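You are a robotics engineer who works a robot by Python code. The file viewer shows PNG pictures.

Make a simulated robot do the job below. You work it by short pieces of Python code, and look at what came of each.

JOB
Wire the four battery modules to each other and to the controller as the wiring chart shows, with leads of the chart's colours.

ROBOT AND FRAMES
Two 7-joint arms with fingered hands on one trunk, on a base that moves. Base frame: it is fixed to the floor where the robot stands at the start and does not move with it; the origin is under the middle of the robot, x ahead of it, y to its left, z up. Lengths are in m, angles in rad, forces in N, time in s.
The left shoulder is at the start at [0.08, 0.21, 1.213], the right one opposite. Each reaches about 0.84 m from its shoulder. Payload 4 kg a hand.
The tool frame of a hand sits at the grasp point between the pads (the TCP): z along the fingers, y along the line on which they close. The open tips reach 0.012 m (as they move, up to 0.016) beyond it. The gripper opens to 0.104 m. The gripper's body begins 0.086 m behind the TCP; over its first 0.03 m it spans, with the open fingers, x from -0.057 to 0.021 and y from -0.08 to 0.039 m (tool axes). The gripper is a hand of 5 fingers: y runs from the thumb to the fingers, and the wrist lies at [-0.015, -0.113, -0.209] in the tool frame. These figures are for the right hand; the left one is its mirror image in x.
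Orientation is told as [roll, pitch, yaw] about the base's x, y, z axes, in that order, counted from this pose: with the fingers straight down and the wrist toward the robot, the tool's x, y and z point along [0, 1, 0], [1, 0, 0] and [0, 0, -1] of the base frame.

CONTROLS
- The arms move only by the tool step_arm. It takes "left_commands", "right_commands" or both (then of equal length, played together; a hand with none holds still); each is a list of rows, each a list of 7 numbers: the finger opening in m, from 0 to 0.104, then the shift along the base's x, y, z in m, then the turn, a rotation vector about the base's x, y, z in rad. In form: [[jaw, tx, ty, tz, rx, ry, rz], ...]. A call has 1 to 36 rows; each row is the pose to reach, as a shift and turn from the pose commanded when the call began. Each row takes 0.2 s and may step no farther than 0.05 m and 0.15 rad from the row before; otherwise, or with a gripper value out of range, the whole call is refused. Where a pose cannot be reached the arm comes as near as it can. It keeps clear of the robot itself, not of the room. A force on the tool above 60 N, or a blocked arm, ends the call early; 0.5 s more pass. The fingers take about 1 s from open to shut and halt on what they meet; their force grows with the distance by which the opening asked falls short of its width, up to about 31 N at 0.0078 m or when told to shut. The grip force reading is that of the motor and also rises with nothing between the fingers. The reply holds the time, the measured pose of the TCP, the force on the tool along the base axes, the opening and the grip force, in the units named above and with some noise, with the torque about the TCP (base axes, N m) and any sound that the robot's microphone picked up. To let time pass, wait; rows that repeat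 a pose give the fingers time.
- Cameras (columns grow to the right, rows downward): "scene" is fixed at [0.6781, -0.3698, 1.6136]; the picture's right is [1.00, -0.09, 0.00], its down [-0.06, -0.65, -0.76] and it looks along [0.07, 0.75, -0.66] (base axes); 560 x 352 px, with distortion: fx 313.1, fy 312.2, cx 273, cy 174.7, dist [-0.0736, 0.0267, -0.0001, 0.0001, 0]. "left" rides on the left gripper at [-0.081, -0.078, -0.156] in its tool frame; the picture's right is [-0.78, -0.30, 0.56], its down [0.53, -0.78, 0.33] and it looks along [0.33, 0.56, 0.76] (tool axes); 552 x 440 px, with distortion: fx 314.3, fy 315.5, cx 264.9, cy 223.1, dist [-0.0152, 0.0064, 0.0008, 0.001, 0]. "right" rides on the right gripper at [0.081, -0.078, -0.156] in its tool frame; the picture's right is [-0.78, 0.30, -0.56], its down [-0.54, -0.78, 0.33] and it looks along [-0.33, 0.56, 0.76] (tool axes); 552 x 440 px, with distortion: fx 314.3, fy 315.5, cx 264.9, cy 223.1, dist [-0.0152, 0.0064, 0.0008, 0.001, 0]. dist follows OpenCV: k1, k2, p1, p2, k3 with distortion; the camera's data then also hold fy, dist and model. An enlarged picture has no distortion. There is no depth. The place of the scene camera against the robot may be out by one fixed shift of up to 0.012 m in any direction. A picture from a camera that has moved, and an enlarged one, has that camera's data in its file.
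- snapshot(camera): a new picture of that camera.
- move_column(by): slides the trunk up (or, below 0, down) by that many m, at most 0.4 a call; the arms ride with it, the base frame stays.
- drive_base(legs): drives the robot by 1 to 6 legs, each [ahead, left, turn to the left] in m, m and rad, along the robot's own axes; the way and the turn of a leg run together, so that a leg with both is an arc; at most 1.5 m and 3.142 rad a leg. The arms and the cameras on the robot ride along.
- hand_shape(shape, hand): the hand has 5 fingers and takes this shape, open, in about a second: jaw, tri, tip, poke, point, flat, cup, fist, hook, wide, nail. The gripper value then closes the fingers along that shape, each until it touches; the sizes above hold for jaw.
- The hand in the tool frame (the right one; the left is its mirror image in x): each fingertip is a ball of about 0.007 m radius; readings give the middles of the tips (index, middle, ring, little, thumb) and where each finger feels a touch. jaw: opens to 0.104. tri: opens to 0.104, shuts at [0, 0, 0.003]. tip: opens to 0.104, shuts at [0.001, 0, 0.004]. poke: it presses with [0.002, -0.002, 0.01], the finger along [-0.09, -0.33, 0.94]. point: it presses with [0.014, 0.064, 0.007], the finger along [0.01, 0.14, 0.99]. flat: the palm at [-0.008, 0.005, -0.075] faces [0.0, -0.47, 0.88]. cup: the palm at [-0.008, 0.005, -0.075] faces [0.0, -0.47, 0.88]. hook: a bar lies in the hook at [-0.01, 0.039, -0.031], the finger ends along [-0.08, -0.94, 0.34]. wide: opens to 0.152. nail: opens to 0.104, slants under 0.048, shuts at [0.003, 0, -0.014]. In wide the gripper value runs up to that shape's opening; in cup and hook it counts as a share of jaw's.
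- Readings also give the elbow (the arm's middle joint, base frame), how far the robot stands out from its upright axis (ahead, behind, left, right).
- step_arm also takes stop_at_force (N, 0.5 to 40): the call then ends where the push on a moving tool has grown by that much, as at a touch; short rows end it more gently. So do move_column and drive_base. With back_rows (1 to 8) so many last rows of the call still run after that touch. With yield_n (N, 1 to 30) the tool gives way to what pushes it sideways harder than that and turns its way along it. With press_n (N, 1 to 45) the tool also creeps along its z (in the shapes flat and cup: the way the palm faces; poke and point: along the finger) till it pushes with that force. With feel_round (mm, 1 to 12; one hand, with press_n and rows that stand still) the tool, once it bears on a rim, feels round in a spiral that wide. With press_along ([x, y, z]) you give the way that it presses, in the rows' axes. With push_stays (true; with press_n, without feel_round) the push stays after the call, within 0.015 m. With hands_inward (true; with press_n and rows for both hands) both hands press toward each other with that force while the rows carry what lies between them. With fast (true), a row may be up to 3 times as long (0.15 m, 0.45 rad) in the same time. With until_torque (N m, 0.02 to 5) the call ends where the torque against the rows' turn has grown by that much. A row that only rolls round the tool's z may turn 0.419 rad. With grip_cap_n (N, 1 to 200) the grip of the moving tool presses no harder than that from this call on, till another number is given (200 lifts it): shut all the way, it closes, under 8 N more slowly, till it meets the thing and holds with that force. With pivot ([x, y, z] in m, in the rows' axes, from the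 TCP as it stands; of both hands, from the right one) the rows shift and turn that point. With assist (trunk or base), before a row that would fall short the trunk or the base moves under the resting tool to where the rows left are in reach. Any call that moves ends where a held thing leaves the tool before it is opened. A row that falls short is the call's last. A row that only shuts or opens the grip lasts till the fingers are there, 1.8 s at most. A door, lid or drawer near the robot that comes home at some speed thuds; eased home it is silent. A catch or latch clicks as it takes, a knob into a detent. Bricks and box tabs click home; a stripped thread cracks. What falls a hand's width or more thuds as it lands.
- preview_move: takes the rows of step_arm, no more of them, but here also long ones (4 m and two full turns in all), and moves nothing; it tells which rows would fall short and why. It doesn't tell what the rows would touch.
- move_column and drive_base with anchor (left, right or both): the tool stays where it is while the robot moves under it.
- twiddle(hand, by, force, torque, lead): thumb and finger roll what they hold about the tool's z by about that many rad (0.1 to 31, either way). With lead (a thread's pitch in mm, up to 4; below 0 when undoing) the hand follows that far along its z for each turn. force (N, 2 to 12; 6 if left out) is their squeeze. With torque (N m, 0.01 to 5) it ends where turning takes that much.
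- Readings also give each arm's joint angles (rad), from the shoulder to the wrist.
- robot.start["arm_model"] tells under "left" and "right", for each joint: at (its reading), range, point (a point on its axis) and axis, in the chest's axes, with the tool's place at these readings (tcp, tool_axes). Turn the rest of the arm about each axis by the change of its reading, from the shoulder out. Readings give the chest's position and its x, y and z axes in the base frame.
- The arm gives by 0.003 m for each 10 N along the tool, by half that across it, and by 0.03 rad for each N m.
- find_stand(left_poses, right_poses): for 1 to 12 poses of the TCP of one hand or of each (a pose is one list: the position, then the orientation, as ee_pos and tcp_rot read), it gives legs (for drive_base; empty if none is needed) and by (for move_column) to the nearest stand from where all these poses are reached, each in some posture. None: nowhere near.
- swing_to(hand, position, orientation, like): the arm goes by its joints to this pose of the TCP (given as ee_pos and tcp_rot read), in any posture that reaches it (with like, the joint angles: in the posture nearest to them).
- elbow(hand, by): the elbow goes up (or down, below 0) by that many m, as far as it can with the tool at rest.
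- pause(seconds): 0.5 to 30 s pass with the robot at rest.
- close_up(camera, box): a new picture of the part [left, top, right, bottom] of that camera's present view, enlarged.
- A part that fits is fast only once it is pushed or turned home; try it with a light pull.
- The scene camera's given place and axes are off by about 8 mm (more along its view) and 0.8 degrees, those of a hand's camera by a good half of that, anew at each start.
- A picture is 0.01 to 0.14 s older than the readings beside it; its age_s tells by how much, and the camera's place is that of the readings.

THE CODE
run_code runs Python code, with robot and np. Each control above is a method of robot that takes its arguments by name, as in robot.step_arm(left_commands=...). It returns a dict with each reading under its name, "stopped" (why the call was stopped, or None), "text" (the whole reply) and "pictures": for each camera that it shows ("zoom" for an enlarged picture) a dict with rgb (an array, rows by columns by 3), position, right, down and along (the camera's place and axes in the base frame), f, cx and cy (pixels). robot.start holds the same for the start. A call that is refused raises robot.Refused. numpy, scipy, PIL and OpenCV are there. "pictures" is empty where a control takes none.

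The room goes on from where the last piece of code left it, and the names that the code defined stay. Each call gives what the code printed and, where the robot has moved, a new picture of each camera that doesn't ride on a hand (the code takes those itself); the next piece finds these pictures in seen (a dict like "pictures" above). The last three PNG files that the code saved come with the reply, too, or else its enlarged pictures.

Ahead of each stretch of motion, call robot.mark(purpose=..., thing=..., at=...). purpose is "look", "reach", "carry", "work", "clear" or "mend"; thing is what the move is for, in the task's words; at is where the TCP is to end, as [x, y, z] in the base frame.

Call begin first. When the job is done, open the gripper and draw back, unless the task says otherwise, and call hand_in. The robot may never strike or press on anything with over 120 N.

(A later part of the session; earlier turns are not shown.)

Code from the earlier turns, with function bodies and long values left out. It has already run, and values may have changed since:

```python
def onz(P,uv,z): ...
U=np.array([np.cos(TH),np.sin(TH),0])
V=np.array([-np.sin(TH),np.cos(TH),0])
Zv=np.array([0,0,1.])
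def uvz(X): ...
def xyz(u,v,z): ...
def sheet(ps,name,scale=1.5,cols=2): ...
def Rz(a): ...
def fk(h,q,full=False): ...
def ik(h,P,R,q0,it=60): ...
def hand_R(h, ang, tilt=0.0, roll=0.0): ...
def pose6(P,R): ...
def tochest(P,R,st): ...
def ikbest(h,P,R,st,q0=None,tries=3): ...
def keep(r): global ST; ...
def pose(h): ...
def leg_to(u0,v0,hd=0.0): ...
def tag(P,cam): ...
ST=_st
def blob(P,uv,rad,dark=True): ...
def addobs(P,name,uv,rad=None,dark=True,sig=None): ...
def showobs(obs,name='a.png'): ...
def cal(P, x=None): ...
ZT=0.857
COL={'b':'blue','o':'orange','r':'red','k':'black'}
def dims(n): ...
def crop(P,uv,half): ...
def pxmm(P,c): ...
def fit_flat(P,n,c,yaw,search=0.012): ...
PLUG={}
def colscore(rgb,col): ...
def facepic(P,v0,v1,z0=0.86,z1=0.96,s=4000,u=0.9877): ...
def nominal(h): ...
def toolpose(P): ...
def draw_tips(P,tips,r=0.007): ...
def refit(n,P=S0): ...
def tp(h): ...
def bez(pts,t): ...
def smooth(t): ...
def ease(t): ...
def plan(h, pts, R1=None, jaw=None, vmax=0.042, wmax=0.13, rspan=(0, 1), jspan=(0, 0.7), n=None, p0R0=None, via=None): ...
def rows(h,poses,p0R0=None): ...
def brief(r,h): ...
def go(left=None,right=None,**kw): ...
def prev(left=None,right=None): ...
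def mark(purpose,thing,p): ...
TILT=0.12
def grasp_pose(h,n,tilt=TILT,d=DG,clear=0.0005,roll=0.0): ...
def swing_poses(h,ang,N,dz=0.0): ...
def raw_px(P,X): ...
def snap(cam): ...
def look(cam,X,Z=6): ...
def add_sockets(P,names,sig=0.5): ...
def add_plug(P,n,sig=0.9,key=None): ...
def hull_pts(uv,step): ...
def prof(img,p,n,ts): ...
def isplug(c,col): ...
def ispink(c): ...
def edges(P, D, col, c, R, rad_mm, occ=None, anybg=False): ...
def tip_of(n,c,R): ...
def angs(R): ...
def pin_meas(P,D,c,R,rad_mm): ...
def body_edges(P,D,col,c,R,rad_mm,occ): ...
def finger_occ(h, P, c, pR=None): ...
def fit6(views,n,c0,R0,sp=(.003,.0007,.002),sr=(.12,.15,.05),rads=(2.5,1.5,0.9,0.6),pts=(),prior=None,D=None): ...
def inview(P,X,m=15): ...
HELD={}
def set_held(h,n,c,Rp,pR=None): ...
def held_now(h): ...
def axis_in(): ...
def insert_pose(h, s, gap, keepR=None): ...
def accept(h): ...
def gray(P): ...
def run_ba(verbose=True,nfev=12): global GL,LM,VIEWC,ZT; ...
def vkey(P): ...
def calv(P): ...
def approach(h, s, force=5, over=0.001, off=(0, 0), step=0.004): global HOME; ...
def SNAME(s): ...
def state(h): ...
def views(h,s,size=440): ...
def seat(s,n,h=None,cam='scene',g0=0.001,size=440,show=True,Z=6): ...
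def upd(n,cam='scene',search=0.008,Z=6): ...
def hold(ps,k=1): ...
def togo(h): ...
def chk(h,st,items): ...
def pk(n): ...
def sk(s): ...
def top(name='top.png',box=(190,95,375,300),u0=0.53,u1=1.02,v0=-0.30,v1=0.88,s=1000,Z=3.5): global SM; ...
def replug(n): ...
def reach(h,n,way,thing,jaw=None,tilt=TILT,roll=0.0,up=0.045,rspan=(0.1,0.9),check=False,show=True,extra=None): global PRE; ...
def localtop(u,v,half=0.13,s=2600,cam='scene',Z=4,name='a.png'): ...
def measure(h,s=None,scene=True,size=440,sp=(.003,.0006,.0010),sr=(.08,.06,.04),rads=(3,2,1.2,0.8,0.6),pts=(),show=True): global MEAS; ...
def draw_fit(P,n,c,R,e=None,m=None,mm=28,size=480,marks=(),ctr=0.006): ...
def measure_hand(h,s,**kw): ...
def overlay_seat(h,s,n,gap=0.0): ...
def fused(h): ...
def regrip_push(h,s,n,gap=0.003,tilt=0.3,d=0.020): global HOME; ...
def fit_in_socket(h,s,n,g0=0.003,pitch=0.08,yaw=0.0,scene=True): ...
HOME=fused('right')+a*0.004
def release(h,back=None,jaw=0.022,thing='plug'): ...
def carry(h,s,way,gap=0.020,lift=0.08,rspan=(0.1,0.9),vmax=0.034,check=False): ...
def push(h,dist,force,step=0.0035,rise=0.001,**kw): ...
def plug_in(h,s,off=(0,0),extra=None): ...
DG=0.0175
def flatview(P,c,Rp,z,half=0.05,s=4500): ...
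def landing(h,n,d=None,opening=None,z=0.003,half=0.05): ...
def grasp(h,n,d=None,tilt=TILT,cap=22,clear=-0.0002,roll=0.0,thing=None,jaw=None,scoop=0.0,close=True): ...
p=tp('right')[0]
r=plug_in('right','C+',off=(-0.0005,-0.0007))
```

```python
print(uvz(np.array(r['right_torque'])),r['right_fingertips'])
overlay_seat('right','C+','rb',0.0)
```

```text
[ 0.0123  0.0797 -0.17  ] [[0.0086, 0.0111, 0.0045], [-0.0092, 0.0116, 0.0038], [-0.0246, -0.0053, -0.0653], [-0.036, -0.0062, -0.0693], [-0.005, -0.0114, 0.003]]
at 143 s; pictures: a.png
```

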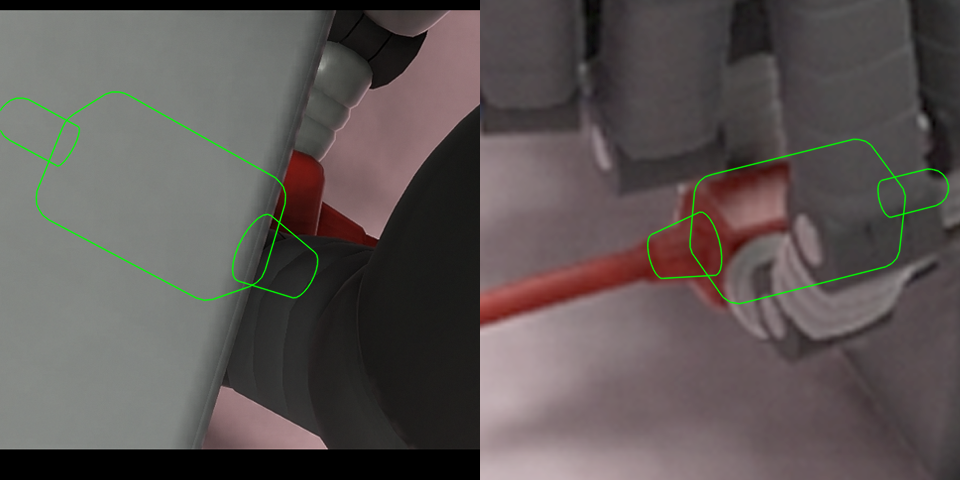

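```python
def regrip_push(h,s,n,gap=0.0038,tilt=0.22,d=0.0185,cap=29,dv=0.0):
    global HOME
    D=dims(n);a=axis_in();p,R=tp(h);thing='%s lead, plug in %s'%(COL[n[0]],SNAME(s))
    R1=hand_R(h,np.arctan2(a@V,a@U),tilt);G=LM[s]-a*(gap+d)+Zv*0.0032+V*dv;mark('mend',thing,G)
    b=p-a*0.010+V*((G-fused(h))@V)*0.6;o=D['W']+0.007
    go(**{h:[(0.0,(p+b)/2,R),(0.008,b,R),(o,b,R)]})
    p,R=tp(h);g=G+(p-fused(h))
    go(**{h:hold(plan(h,[g],R1,n=3))+[(0.0,g,R1)]},grip_cap_n=cap)
    HOME=G+a*gap;state(h);mark('work',thing,HOME)
    r=push(h,gap+0.011,22,step=0.004);print('SNAP' if 'snap' in r['text'] else 'no snap');return r
r=regrip_push('right','C+','rb',dv=0.0005)
overlay_seat('right','C+','rb',0.0)
```

```text
t 144.0 right uvz [0.9713 0.2079 0.9003] F [ 0.7 -0.7 -0.6] w 0.0233 g 0.1 q [-0.834, 0.794, 0.738, 1.07, -1.162, -1.679, 1.703] stopped None
   > right joints allow a turn about the tool's z of: [1.396, -4.887]
t 146.3 right uvz [0.9644 0.2057 0.894 ] F [-1.6 -2.  -0.3] w 0.0089 g 29.5 q [-0.894, 0.712, 0.742, 1.164, -1.134, -1.635, 1.773] stopped None
   > right_touch: [[0.009, 0.0067, 0.0039], [-0.0054, 0.0068, 0.003], -, -, [0.0008, -0.0079, 0.0018]]
   > right joints allow a turn about the tool's z of: [1.571, -5.061]
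   to home (uvz, mm) [5.3 0.5 0.4]
t 147.6 right uvz [0.973  0.2052 0.8949] F [-18.4  -3.2  -0.2] w 0.0088 g 29.1 q [-0.852, 0.749, 0.733, 1.098, -1.147, -1.625, 1.78] stopped None
   > right_touch: [[0.0104, 0.0071, 0.0045], [-0.0118, 0.0072, 0.0033], -, -, [-0.0032, -0.007, 0.0018]]
   > right joints allow a turn about the tool's z of: [1.396, -4.887]
   > heard: snap
   to home (uvz, mm) [-3.2  1.8  0.3]
SNAP
at 148 s; pictures: scene, a.png
```

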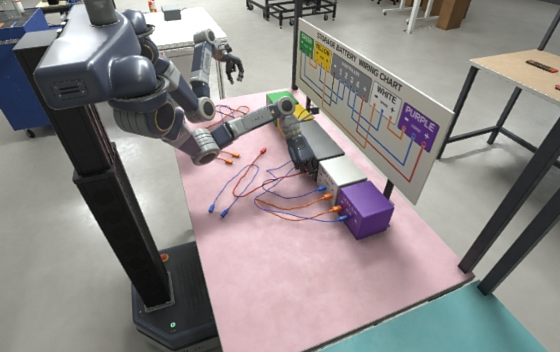

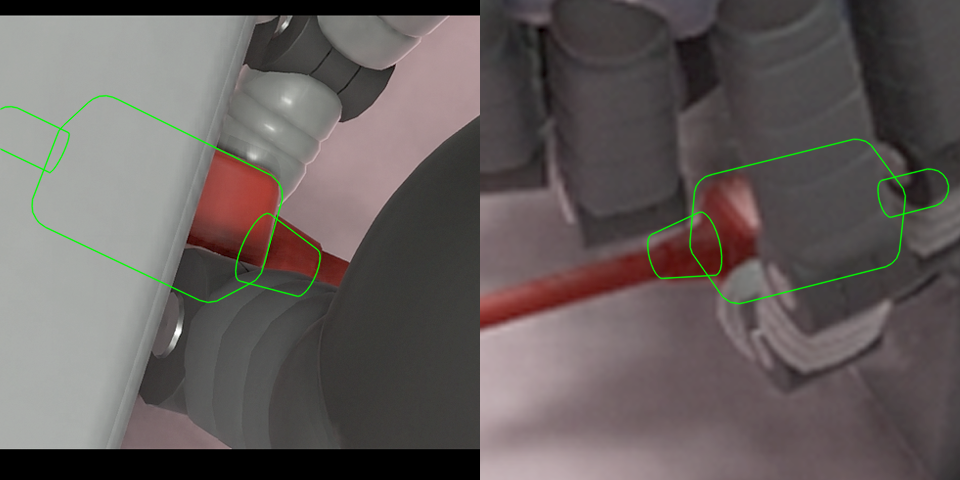

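```python
r=release('right',jaw=0.023,thing='red lead, plug in controller plus')
p,R=tp('right');a=axis_in();DG=0.0192
upd('ra',search=0.012)
r=reach('right','ra',[p+Zv*0.085-a*0.012,xyz(0.90,0.32,0.99)],'red lead, plug for purple plus',tilt=0.16,extra=lambda:seat('C+','rb',show=False))
```

```text
t 149.0 right uvz [0.9669 0.2065 0.8943] F [0.2 0.1 0.1] w 0.0225 g 0.1 q [-0.887, 0.717, 0.735, 1.157, -1.133, -1.634, 1.773] stopped None
   > right joints allow a turn about the tool's z of: [1.396, -5.061]
ra scene [0.8735 0.4144 0.8588] 42.6 shift [-0. -0.] err 0.07
t 151.5 right uvz [0.8719 0.411  0.9092] F [ 0.2 -1.3  0.2] w 0.0292 g 0.1 q [-1.312, 0.635, 0.578, 1.281, -0.991, -1.635, 1.518] stopped None
   > right joints allow a turn about the tool's z of: [1.745, -4.887]
ra right [0.8758 0.4148 0.8588] 41.6 shift [2.3 0.4] err 0.02
C+ gap mm -0.3 side [1.1 0.4] [ 0.9 -0.6 -1.8] 0.35 [[96, 11, 0, False]] [0.7 1.2 1.2]
at 152 s; pictures: scene, a.png
```

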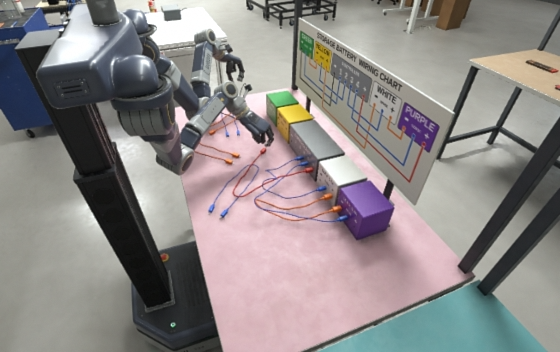

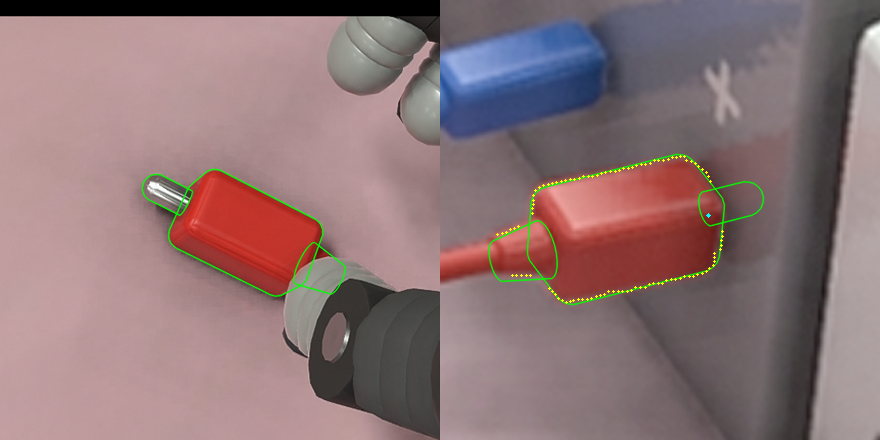

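```python
r=grasp('right','ra',tilt=0.16,cap=27,clear=-0.0005,thing='red lead, plug for purple plus')
r=carry('right','P+',[xyz(0.84,0.30,1.03),xyz(0.82,-0.05,1.02)],lift=0.12,vmax=0.042,rspan=(0.05,0.7))
```

```text
t 154.1 right uvz [0.8706 0.412  0.8649] F [ 0.4 -0.7  1.2] w 0.0118 g 27.3 q [-1.299, 0.6, 0.586, 1.176, -0.967, -1.557, 1.621] stopped None
   > right_touch: [[0.0082, 0.0075, 0.0044], [-0.009, 0.0075, 0.0039], -, -, [0.0005, -0.0083, 0.0029]]
   > right joints allow a turn about the tool's z of: [1.571, -4.538]
held [ 0.0044 -0.0003  0.0051]
t 158.8 right uvz [ 0.9429 -0.0746  0.896 ] F [0.1 0.7 0.1] w 0.0 g 26.8 q [-0.525, 0.689, 1.14, 1.442, -1.066, -1.234, 1.03] stopped None
   > right_touch: [[0.014, 0.0074, 0.0039], -, -, -, [-0.0027, 0.0003, 0.0003]]
   > right joints allow a turn about the tool's z of: [2.094, -4.189]
in hand [ 0.0028 -0.0013  0.0051] moved [-1.7  1.  -0.3] angles [ 2.5  0.6 -0.8] dp [-0.9  0.1 -0.3] d0 [-0.9  0.1 -0.3] rms 0.86 sd [0.9 1.  1.3] [[33, 0, 1, False]]
tip - socket (uvz, mm) [-20.8   1.4  -0. ]
at 163 s; pictures: scene, a.png
```

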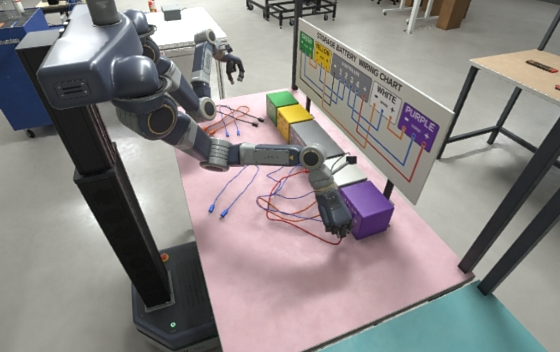

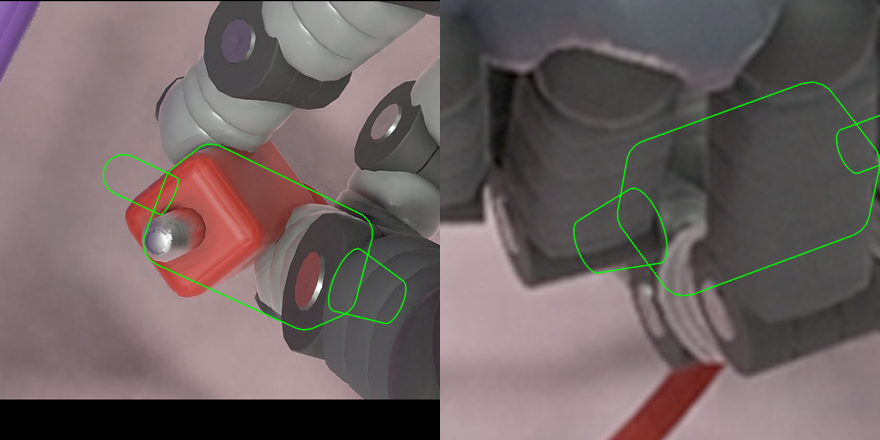

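```python
print(ST['right_fingertips'],ST['right_ft_force'])
A=cal(look('scene',xyz(0.82,0.06,ZT),3.3));B=look('right',tp('right')[0],1.6)
sheet([A,B],'a.png',1.5,2)
```

```text
[[0.0162, 0.0082, 0.0045], [-0.0093, 0.0019, 0.0007], [-0.0255, -0.0053, -0.0645], [-0.0364, -0.0045, -0.0693], [-0.0026, -0.0031, 0.0008]] [-0.1, 0.7, 0.1]
at 167 s; pictures: a.png
```

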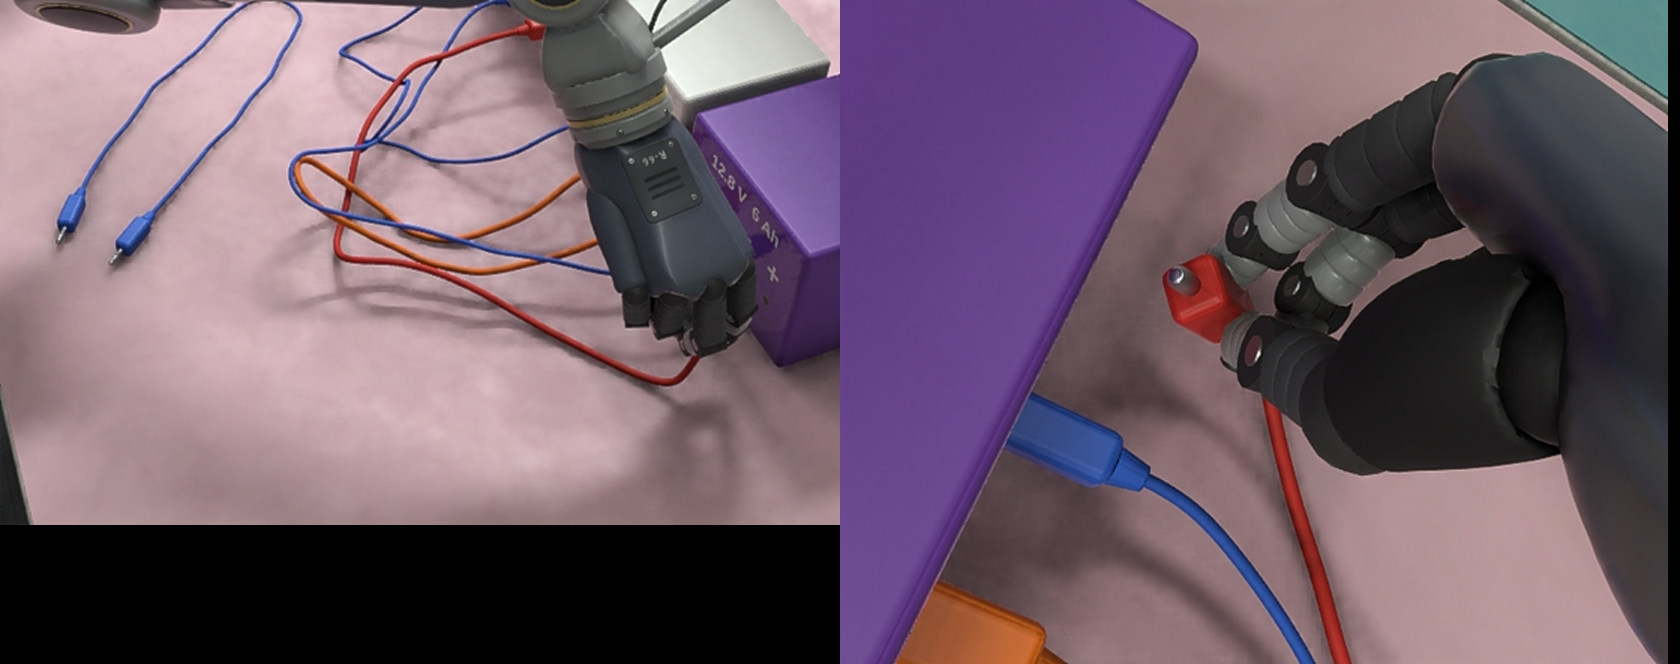

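```python
p,R=tp('right');q_=xyz(0.885,-0.085,0.886);mark('mend','red lead, set the turned plug down',q_)
ps=plan('right',[xyz(0.90,-0.08,0.90),q_],R,0.0,vmax=0.018);ps+=[(0.034,q_,R),(0.034,q_+Zv*0.012,R),(0.034,q_+Zv*0.03,R),(0.03,q_+Zv*0.04,R),(0.03,q_+Zv*0.04,R),(0.03,q_+Zv*0.04,R)]
r=go(right=ps);HELD.pop('right',None)
A=cal(look('scene',xyz(0.84,0.04,ZT),3.3));B=look('right',tp('right')[0]-Zv*0.05,1.6)
sheet([A,B],'a.png',1.4,2)
```

```text
t 175.0 right uvz [ 0.8826 -0.0855  0.9267] F [-0.2 -0.1  0.2] w 0.0274 g 0.1 q [-0.63, 0.597, 1.215, 1.716, -0.962, -1.337, 0.874] stopped None
   > right joints allow a turn about the tool's z of: [2.443, -4.712]
at 175 s; pictures: scene, a.png
```

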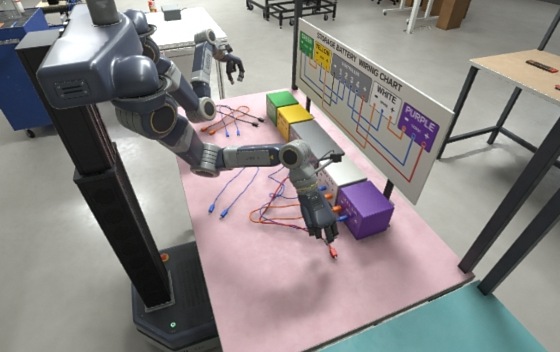

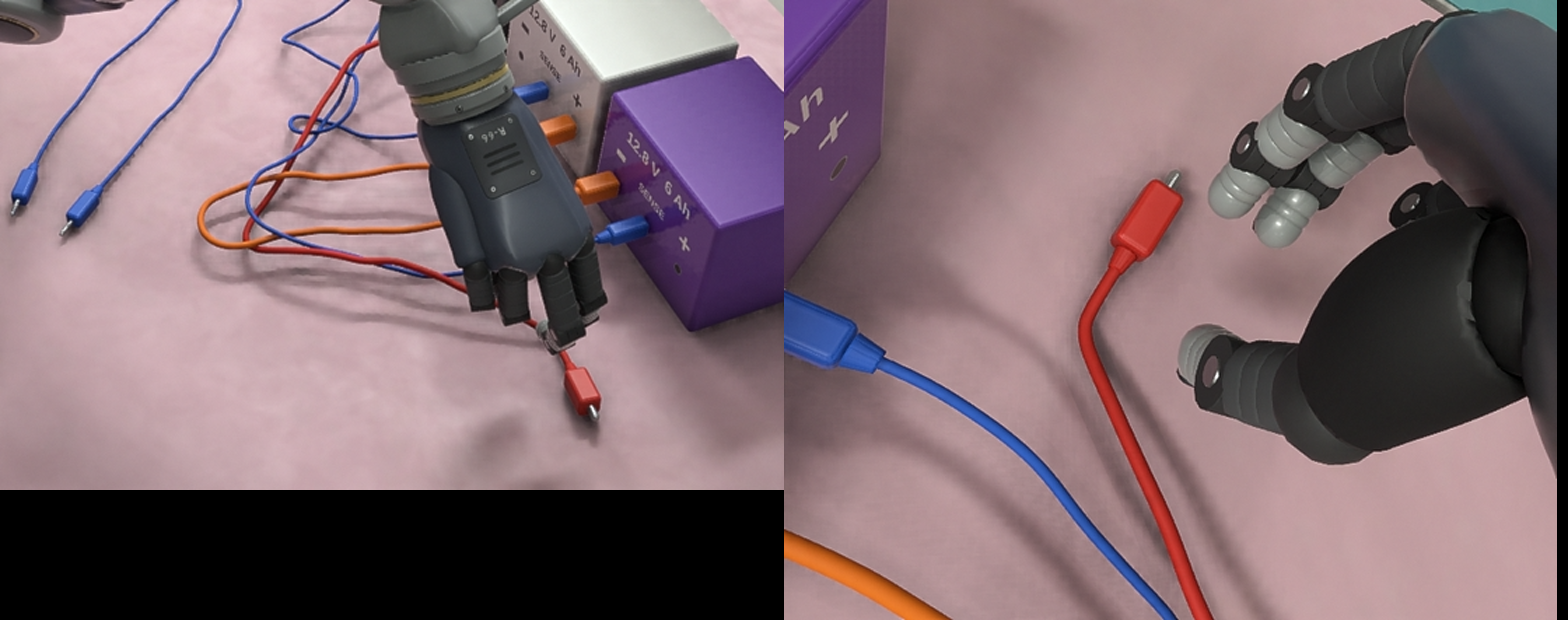

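```python
def fit_free(n,h,c,y,show=True):
    PLUG[n]=(c,y);upd(n,search=0.016);c,y=PLUG[n]
    vs=[(cal(look(cam,c,Z)),[],True) for cam,Z in ((h,4),('scene',6))]
    c6,R6,I=fit6(vs,n,c,Rz(y),sp=(.004,.004,.003),sr=(.4,.25,.2));print('6dof',uvz(c6),'above table',round((c6[2]-ZT)*1e3,1),angs(R6),I['rms'],I['sd'])
    if show: sheet([draw_fit(P,n,c6,R6,e,m,mm=35,size=420) for P,e,m,k in I['E']],'a.png',1,2)
    return c6,R6
X=onz(A,(582/1.4,388/1.4),ZT+0.0075);T=onz(A,(597/1.4,419/1.4),ZT+0.0075);print(uvz(X))
c6,R6=fit_free('ra','right',X,np.arctan2(*(T-X)[[1,0]]))
DG=0.018
r=reach('right','ra',[],'x',tilt=0.14,check=True)
```

```text
[ 0.9027 -0.1145  0.8588]
ra scene [ 0.9016 -0.1163  0.8588] -95.7 shift [-1.1 -1.8] err 0.21
6dof [ 0.9005 -0.1176  0.861 ] above table 9.7 [-97.9   6.1  -2.2] 0.23 [0.1 0.1 0.4]
24 every row is in reach
right fingertips at the last pose, as now bent (base frame): [[0.878, 0.127, 0.904], [0.875, 0.144, 0.901], [0.899, 0.173, 0.958], [0.899, 0.185, 0.963], [0.921, 0.144, 0.904]]
[[0.883, -0.086, 0.928], [0.884, -0.087, 0.929], [0.885, -0.088, 0.931], [0.886, -0.09, 0.933], [0.887, -0.092, 0.935], [0.888, -0.093, 0.938], [0.89, -0.096, 0.94], [0.892, -0.098, 0.942], [0.894, -0.101, 0.944], [0.896, -0.104, 0.944], [0.898, -0.107, 0.942], [0.9, -0.109, 0.938], [0.9, -0.11, 0.934], [0.901, -0.111, 0.93], [0.901, -0.111, 0.927], [0.902, -0.112, 0.923], [0.902, -0.112, 0.92], [0.902, -0.112, 0.917], [0.902, -0.112, 0.914], [0.902, -0.112, 0.912], [0.902, -0.112, 0.91], [0.902, -0.112, 0.909], [0.902, -0.112, 0.909], [0.902, -0.112, 0.909]]
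at 175 s; pictures: scene, a.png
```

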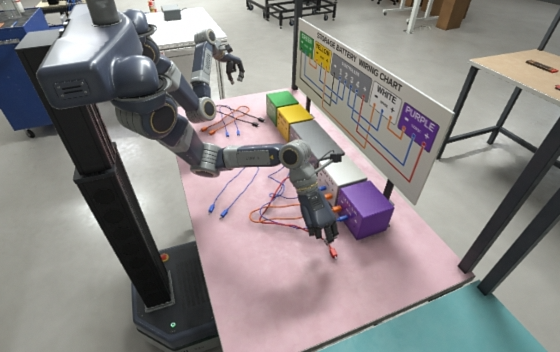

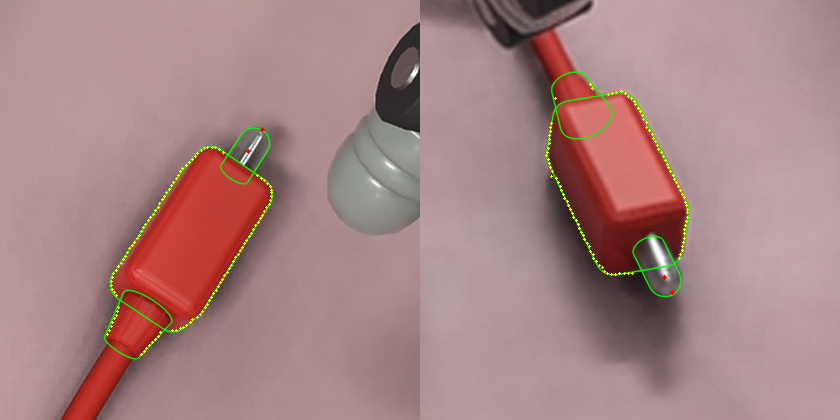

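```python
PLUG['ra']=(c6.copy(),np.arctan2(R6[1,0],R6[0,0]))
g,Rg=grasp_pose('right','ra',0.22,DG,0);pre=g+Zv*0.04;p,R=tp('right')
mark('mend','red lead, grip the plug anew',pre)
r=go(right=hold(plan('right',[(p+pre)/2+Zv*0.012,pre],Rg,0.029,wmax=0.145),2))
vs=[(cal(look(cam,c6,Z)),[],True) for cam,Z in (('right',4),('scene',6))];vs=[(P,finger_occ('right',P,c6),True) for P,_,_ in vs]
c7,R7,I=fit6(vs,'ra',c6,R6,sp=(.003,.003,.001),sr=(.2,.05,.1));print(uvz(c7),angs(R7),I['rms'],I['sd'],I['n'])
sheet([draw_fit(P,'ra',c7,R7,e,m,mm=40,size=420) for P,e,m,k in I['E']],'a.png',1,2)
```

```text
t 178.7 right uvz [ 0.9012 -0.113   0.9038] F [ 0.9  0.3 -0.1] w 0.0274 g 0.0 q [0.082, 1.166, 1.194, 0.524, -1.504, -1.908, 2.74] stopped None
   > right joints allow a turn about the tool's z of: [0.175, -5.585]
[ 0.901  -0.1161  0.8601] [-98.    7.4  -0.5] 0.64 [0.1 0.2 0.3] [[83, 7, 2, True], [92, 2, 0, False]]
at 179 s; pictures: scene, a.png
```

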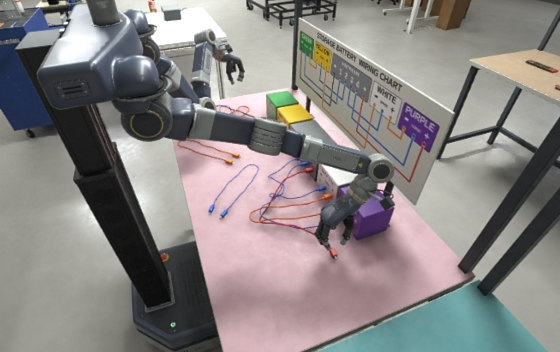

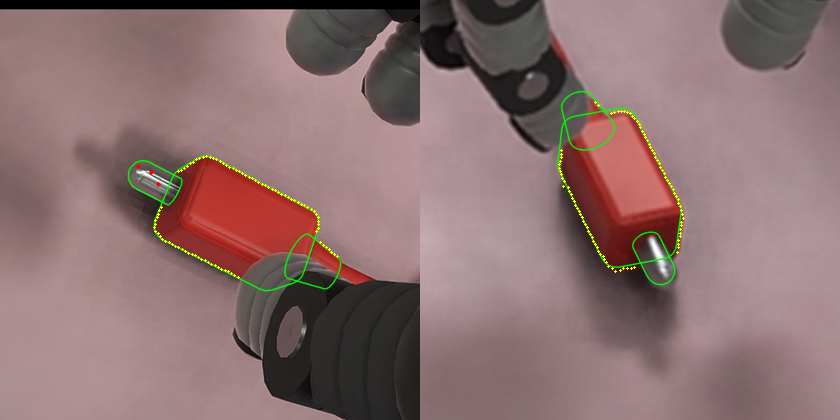

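```python
PLUG['ra']=(c7.copy(),np.arctan2(R7[1,0],R7[0,0]))
g,Rg=grasp_pose('right','ra',0.22,0.0178,0);txt=robot.preview_move(right_commands=rows('right',plan('right',[g],Rg)))['text'];print(txt[:60]);assert txt.startswith('every')
r=grasp('right','ra',tilt=0.22,d=0.0178,cap=27,clear=-0.0003,thing='red lead, plug for purple plus')
p,R=tp('right');H=HELD['right'];H['R']=R.T@R7;H['tilt']=0.10
measure('right',scene=True,size=400);accept('right');HELD['right']['tilt']=0.10;print(r['right_fingertips'])
```

```text
every row is in reach
right fingertips at the last pose, as 
t 181.6 right uvz [ 0.901  -0.1134  0.8632] F [-0.4 -1.4  3.8] w 0.0063 g 27.3 q [0.141, 1.131, 1.196, 0.394, -1.47, -1.834, 2.829] stopped None
   > right_touch: [[0.0127, 0.0033, 0.0021], [-0.0093, 0.0095, 0.0038], -, -, [-0.0005, -0.0095, 0.0034]]
   > right joints allow a turn about the tool's z of: [0.175, -5.934]
held [ 0.0029 -0.0003  0.0044]
in hand [ 0.0018 -0.0016  0.0061] moved [-1.   1.4 -1.7] angles [-86.6   8.3   0.2] dp [0.4 1.  0.2] d0 [0.4 1.1 0.3] rms 0.77 sd [0.9 0.6 1.2] [[55, 0, 2, True], [30, 0, 0, False]]
[[0.0139, 0.0064, 0.0036], [-0.0088, 0.0132, 0.0024], [-0.0253, -0.0073, -0.0616], [-0.0361, -0.0076, -0.0667], [-0.0021, -0.0128, 0.0032]]
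at 182 s; pictures: scene, a.png
```

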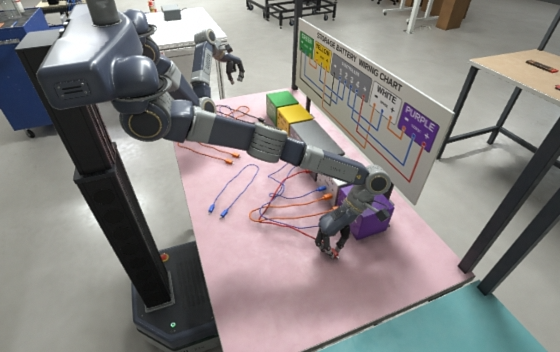

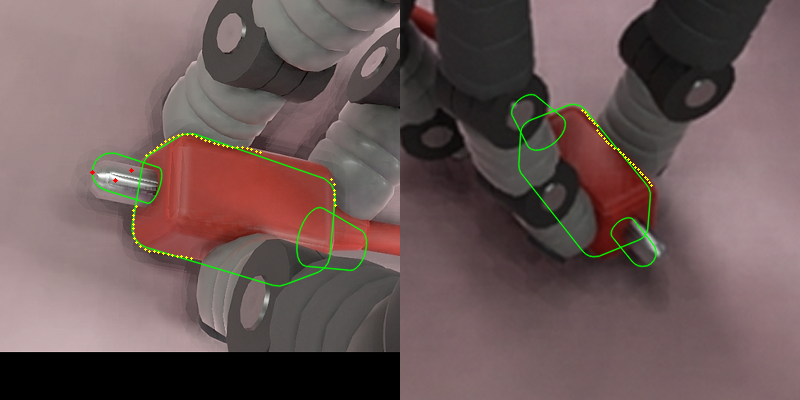

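```python
p,R=tp('right');mark('mend','red lead, straighten the grip',p+Zv*0.002)
r=go(right=[(0.030,p+Zv*0.002,R),(0.030,p+Zv*0.002,R),(0.030,p+Zv*0.002,R)]);print(r['right_fingertips'])
best=None;vs=[(cal(look(cam,c7,Z)),[],True) for cam,Z in (('right',4),('scene',6))];vs=[(P,finger_occ('right',P,c7),True) for P,_,_ in vs]
for dy in (0,0.15,0.3):
    c8,R8,I=fit6(vs,'ra',c7,Rz(dy)@R7,sp=(.003,.003,.001),sr=(.2,.08,.15),rads=(4,2.5,1.5,0.9));print(uvz(c8),angs(R8),I['rms'],I['n'])
    if best is None or I['rms']<best[2]['rms']: best=(c8,R8,I)
c8,R8,I=best
sheet([draw_fit(P,'ra',c8,R8,e,m,mm=40,size=420) for P,e,m,k in I['E']],'a.png',1,2)
```

```text
t 183.4 right uvz [ 0.9009 -0.1123  0.8646] F [ 0.7 -0.1  0.7] w 0.0303 g 0.0 q [0.136, 1.129, 1.196, 0.405, -1.468, -1.836, 2.822] stopped None
   > right joints allow a turn about the tool's z of: [0.175, -5.934]
[[0.0096, 0.0217, 0.0039], [-0.0087, 0.0215, 0.0039], [-0.0237, -0.0079, -0.056], [-0.0358, -0.0082, -0.0615], [0.0001, -0.0229, 0.0031]]
[ 0.8998 -0.1205  0.8599] [-92.3   3.2  -3. ] 0.61 [[99, 14, 2, False], [98, 7, 1, True]]
[ 0.8998 -0.1204  0.8599] [-89.8   8.4  -1.9] 0.38 [[100, 10, 2, True], [97, 4, 1, True]]
[ 0.8998 -0.1204  0.86  ] [-88.   11.6  -0.2] 0.5 [[99, 8, 1, True], [95, 3, 0, False]]
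at 183 s; pictures: scene, a.png
```

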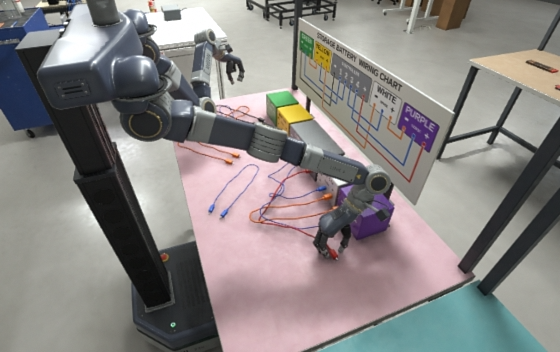

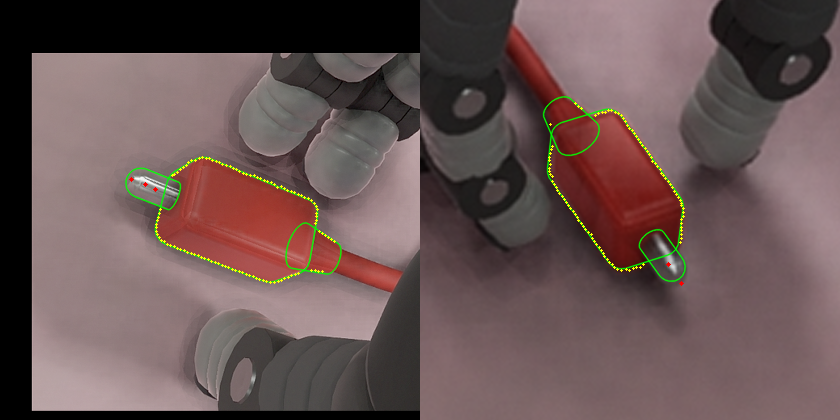

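```python
PLUG['ra']=(c8.copy(),np.arctan2(R8[1,0],R8[0,0]))
g,Rg=grasp_pose('right','ra',0.24,0.0178,0.0012);mark('mend','red lead, straighten the grip',g)
r=go(right=hold(plan('right',[g],Rg,n=2))+[(0.0,g,Rg)],grip_cap_n=22);print(r['right_fingertips'])
set_held('right','ra',c8,R8,(g,Rg));HELD['right']['tilt']=0.10
measure('right',scene=True,size=400);accept('right');HELD['right']['tilt']=0.10
```

```text
t 185.7 right uvz [ 0.9    -0.1156  0.866 ] F [-0.  -0.4 -0.5] w 0.0101 g 21.6 q [0.04, 1.089, 1.203, 0.539, -1.532, -1.784, 2.672] stopped None
   > right_touch: [[0.0091, 0.0065, 0.0042], [-0.0092, 0.0071, 0.0029], -, -, [-0.0006, -0.009, 0.0016]]
   > right joints allow a turn about the tool's z of: [0.349, -5.76]
[[0.008, 0.0093, 0.0048], [-0.0087, 0.011, 0.0029], [-0.0243, -0.0069, -0.0607], [-0.0366, -0.0078, -0.0663], [-0.0002, -0.0125, 0.0022]]
in hand [ 0.0019 -0.0019  0.0069] moved [-0.4  2.  -0.5] angles [-89.    6.8   0.1] dp [-0.2 -0.4  0. ] d0 [-0.5 -0.2  0.1] rms 0.5 sd [0.8 0.5 1. ] [[71, 7, 2, True], [37, 4, 0, False]]
at 186 s; pictures: scene, a.png
```

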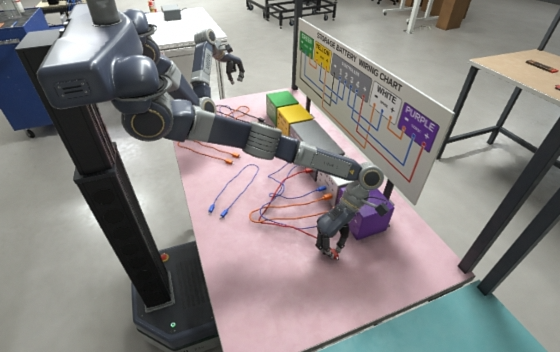

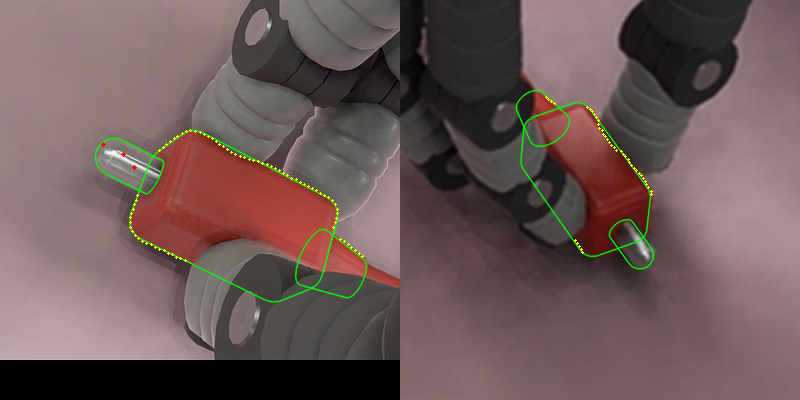

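```python
def carry(h,s,way,gap=0.020,lift=0.08,rspan=(0.1,0.9),vmax=0.034,check=False,last=(0.03,0.035)):
    p,R=tp(h);pi_,Ri=insert_pose(h,s,gap);a=axis_in();pi_=pi_+Zv*0.001
    ps=hold(plan(h,[p+Zv*lift]+list(way)+[pi_-a*last[0]+Zv*last[1],pi_],Ri,0.0,vmax=vmax,rspan=rspan,wmax=0.145),2)
    txt=robot.preview_move(**{h+'_commands':rows(h,ps)})['text']
    if check or not txt.startswith('every row'):
        print(len(ps),txt);print(np.array([uvz(a[1]) for a in ps]).round(3).tolist());return None
    mark('carry','%s lead, plug to %s'%(COL[HELD[h]['n'][0]],SNAME(s)),pi_)
    r=go(**{h:ps})
    measure_hand(h,s) if h=='right' else measure(h,s)
    return r
r=carry('right','P+',[xyz(0.88,-0.09,0.90)],lift=0.04,rspan=(0.05,0.85),last=(0.045,0.005))
```

```text
t 190.0 right uvz [ 0.9428 -0.078   0.9004] F [-0.3  0.2 -0.5] w 0.0092 g 22.3 q [-0.501, 0.74, 1.14, 1.398, -1.14, -1.251, 1.028] stopped None
   > right_touch: [[0.0079, 0.0058, 0.0034], [-0.0079, 0.0059, 0.003], -, -, [0.0009, -0.0084, 0.0031]]
   > right joints allow a turn about the tool's z of: [1.92, -4.189]
in hand [ 0.0016 -0.0022  0.0081] moved [-0.1  0.3 -1.3] angles [ 4.7 -0.3 -1.2] dp [ 0.2  1.1 -1.2] d0 [ 0.2  1.1 -1.2] rms 0.33 sd [0.9 1.  1.7] [[71, 7, 2, True]]
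tip - socket (uvz, mm) [-20.8   0.9  -0.1]
at 193 s; pictures: scene, a.png
```

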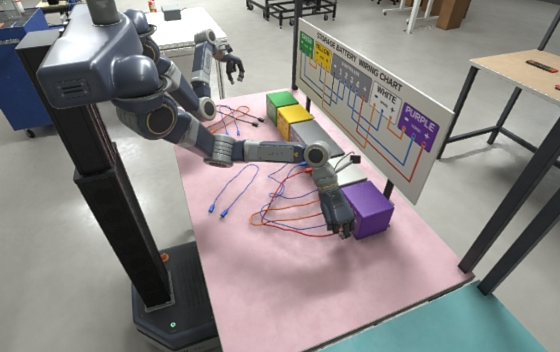

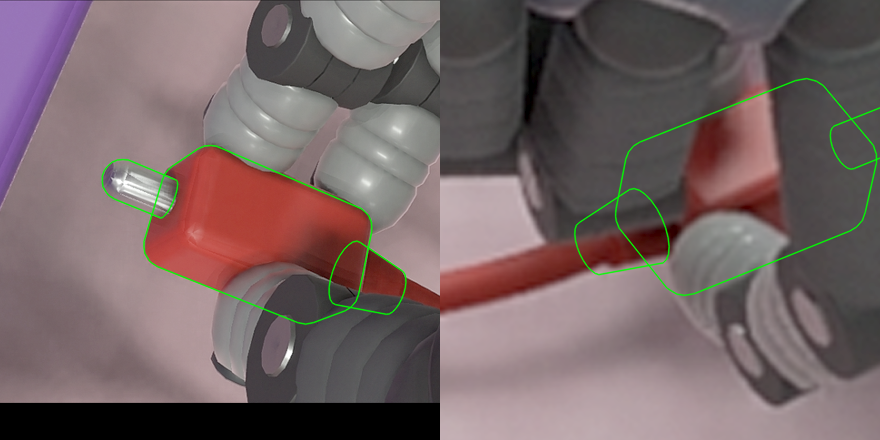

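```python
def plug_in(h,s,off=(0,0),extra=0.012,cap=28):
    r=approach(h,s,off=(off[0],off[1]+0.0008));n=HELD[h]['n'];D=dims(n);t=togo(h)
    if t<D['pl']-0.004:
        p,R=tp(h);a=axis_in();e=np.clip(HOME-fused(h),-0.0015,0.0015);side=(e-a*(e@a))*0.6+Zv*0.0006+V*(0.0008 if h=='right' else -0.0008)
        dist=t+extra;N=int(np.ceil(dist/0.004))
        r=go(**{h:[(0.0,p+a*dist*k/N+side*min(1,2*k/N),R) for k in range(1,N+1)]},stop_at_force=22,grip_cap_n=cap);state(h)
        print('SNAP' if 'snap' in r['text'] else 'no snap',uvz(np.array(r[h+'_torque'])).round(2))
    else: print('pin not in')
    return r
r=plug_in('right','P+',off=(-0.0002,-0.0012),extra=0.011)
overlay_seat('right','P+','ra',0.0)
```

```text
t 198.9 right uvz [ 0.9662 -0.076   0.9   ] F [-0.8  0.3 -0.1] w 0.0088 g 22.0 q [-0.431, 0.812, 1.094, 1.255, -1.232, -1.274, 1.168] stopped stopped in row 8 (right hand): the force on the tool changed by as much as was asked; the commanded pose now lies on the row's line, as far along as the tool got
   > right_touch: [[0.0054, 0.0063, 0.0032], [-0.0076, 0.0065, 0.0029], -, -, [-0.0006, -0.0084, 0.0027]]
   > right joints allow a turn about the tool's z of: [1.745, -4.014]
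   > stopped in row 8 (right hand): the force on the tool changed by as much as was asked; the commanded pose now lies on the row's line, as far along as the tool got
   to home (uvz, mm) [ 6.7 -1.7  0.7]
pin not in
at 201 s; pictures: scene, a.png
```

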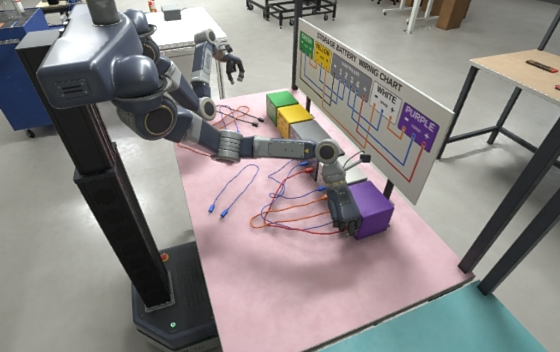

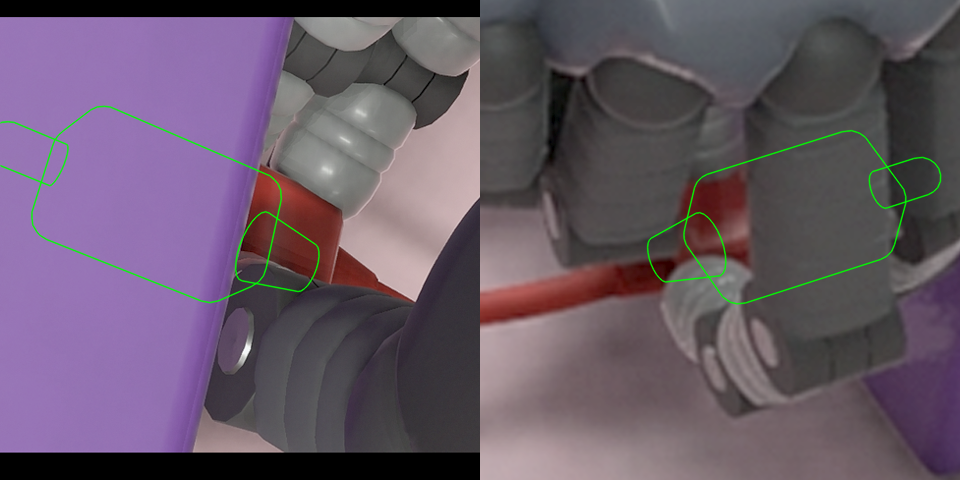

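```python
p,R=tp('right');a=axis_in();e=Zv*0.0014+V*0.0003
mark('work','red lead, plug into purple plus',HOME)
r=go(right=[(0.0,p+e,R)]+[(0.0,p+e+a*0.002*k,R) for k in range(1,5)],stop_at_force=7);state('right')
overlay_seat('right','P+','ra',0.004)
```

```text
t 202.7 right uvz [ 0.9692 -0.0765  0.9002] F [-6.8  1.  -0.4] w 0.0087 g 22.0 q [-0.412, 0.827, 1.08, 1.222, -1.246, -1.276, 1.178] stopped None
   > right_touch: [[0.0095, 0.0047, 0.0041], [-0.0094, 0.0066, 0.0037], -, -, [-0.0017, -0.0086, 0.0029]]
   > right joints allow a turn about the tool's z of: [1.571, -3.665]
   to home (uvz, mm) [ 3.5 -0.9  0.3]
at 203 s; pictures: scene, a.png
```

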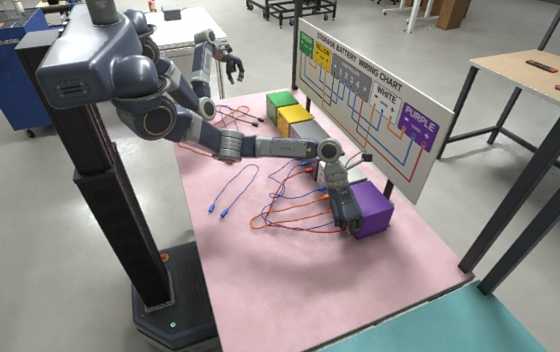

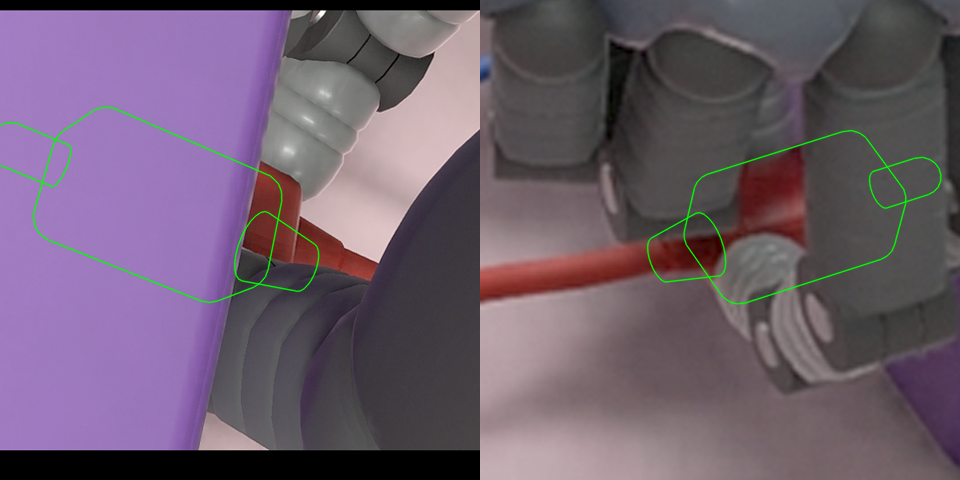

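```python
p,R=tp('right');a=axis_in()
r=go(right=[(0.0,p+a*0.004*k+(Zv*0.0004+V*0.0006)*min(1,k/2),R) for k in range(1,4)],stop_at_force=17,grip_cap_n=28);state('right');print(uvz(np.array(r['right_torque'])),r['right_fingertips'])
overlay_seat('right','P+','ra',0.0)
```

```text
t 204.2 right uvz [ 0.9763 -0.0774  0.8995] F [-1.  -1.2  0.8] w 0.008 g 27.5 q [-0.391, 0.84, 1.068, 1.192, -1.26, -1.281, 1.203] stopped stopped in row 3 (right hand): the force on the tool changed by as much as was asked; the commanded pose now lies on the row's line, as far along as the tool got
   > right_touch: [[0.0033, 0.0065, 0.0032], [-0.0054, 0.0079, 0.0027], -, -, [-0.0066, -0.0079, 0.0021]]
   > right joints allow a turn about the tool's z of: [1.396, -3.665]
   > stopped in row 3 (right hand): the force on the tool changed by as much as was asked; the commanded pose now lies on the row's line, as far along as the tool got
   to home (uvz, mm) [-2.7  0.2  0.8]
[-0.0206 -0.0357 -0.05  ] [[0.0052, 0.009, 0.0023], [-0.0058, 0.0109, 0.0031], [-0.0248, -0.0033, -0.0657], [-0.0372, -0.0065, -0.0694], [-0.0078, -0.0122, 0.0006]]
at 204 s; pictures: scene, a.png
```

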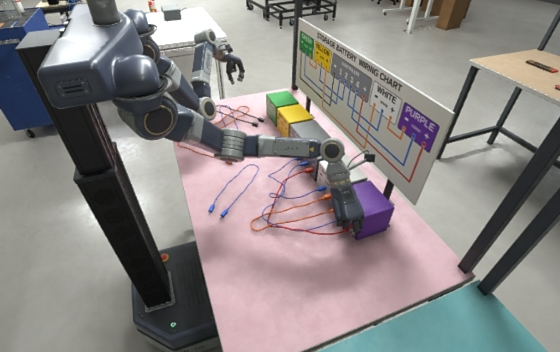

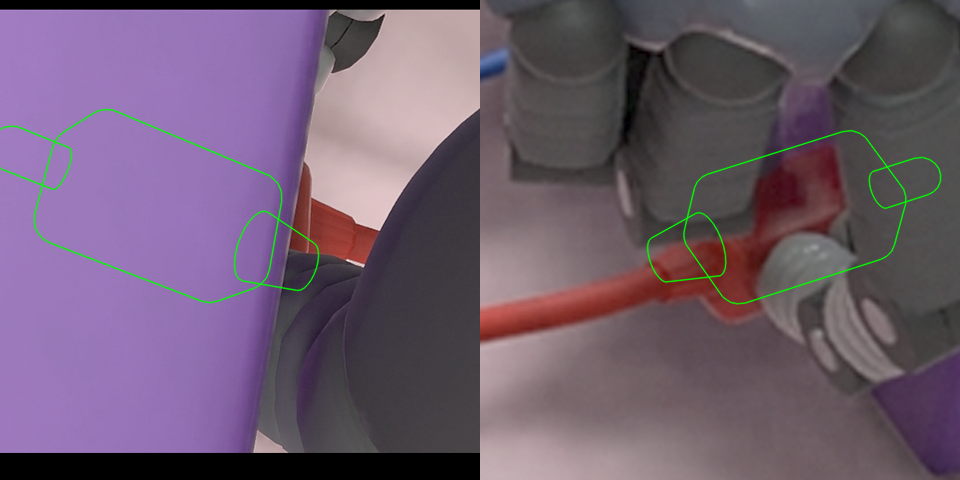

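```python
def regrip_push(h,s,n,gap=0.0038,tilt=0.22,d=0.0185,cap=28,dv=0.0):
    global HOME
    D=dims(n);a=axis_in();p,R=tp(h);thing='%s lead, plug in %s'%(COL[n[0]],SNAME(s))
    R1=hand_R(h,np.arctan2(a@V,a@U),tilt);G=LM[s]-a*(gap+d)+Zv*0.0032+V*dv;mark('mend',thing,G)
    back=float(np.clip(-np.array(ST[h+'_ft_force'])@a*0.0006+0.001,0.001,0.012))
    b=p-a*back+V*((G-fused(h))@V)*0.7;o=D['W']+0.008
    go(**{h:([(0.0,(p+b)/2,R)] if back>0.005 else [])+[(0.008,b,R),(o,b,R)]})
    p,R=tp(h);g=G+(p-fused(h))
    go(**{h:hold(plan(h,[g],R1,n=3))+[(0.0,g,R1)]},grip_cap_n=cap)
    HOME=G+a*gap;state(h);mark('work',thing,HOME)
    p,R=tp(h);side=V*(0.0012 if h=='right' else -0.0012)+Zv*0.0008
    r=go(**{h:[(0.0,p+a*(gap+0.011)*k/4+side*k/4,R) for k in range(1,5)]},stop_at_force=22);state(h);print('SNAP' if 'snap' in r['text'] else 'no snap');return r
r=regrip_push('right','P+','ra',dv=0.0003)
overlay_seat('right','P+','ra',0.0)
```

```text
t 206.2 right uvz [ 0.9727 -0.0757  0.8979] F [ 0.5 -0.3  0.2] w 0.0242 g 0.1 q [-0.4, 0.831, 1.072, 1.203, -1.253, -1.283, 1.199] stopped None
   > right joints allow a turn about the tool's z of: [1.396, -3.665]
t 208.3 right uvz [ 0.9673 -0.0739  0.8953] F [-0.3  0.4  0.2] w 0.0117 g 28.1 q [-0.487, 0.726, 1.119, 1.363, -1.082, -1.18, 1.089] stopped None
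   > right_touch: [[0.0084, 0.0073, 0.0036], [-0.0099, 0.0067, 0.0041], -, -, [-0.0004, -0.0064, 0.0017]]
   > right joints allow a turn about the tool's z of: [1.92, -4.189]
   to home (uvz, mm) [ 3.9 -0.4 -0.3]
t 209.9 right uvz [ 0.967  -0.0775  0.8948] F [-6.6 -0.6  0.1] w 0.0086 g 27.4 q [-0.459, 0.744, 1.103, 1.326, -1.119, -1.199, 1.112] stopped stopped in row 4 (right hand): the force on the tool changed by as much as was asked; the commanded pose now lies on the row's line, as far along as the tool got
   > right_touch: [[0.011, 0.0071, 0.0027], [-0.0089, 0.0103, 0.0036], -, -, [0.0002, -0.0062, 0.0024]]
   > right joints allow a turn about the tool's z of: [1.92, -4.014]
   > stopped in row 4 (right hand): the force on the tool changed by as much as was asked; the commanded pose now lies on the row's line, as far along as the tool got
   to home (uvz, mm) [4.7 3.9 0.7]
no snap
at 210 s; pictures: scene, a.png
```

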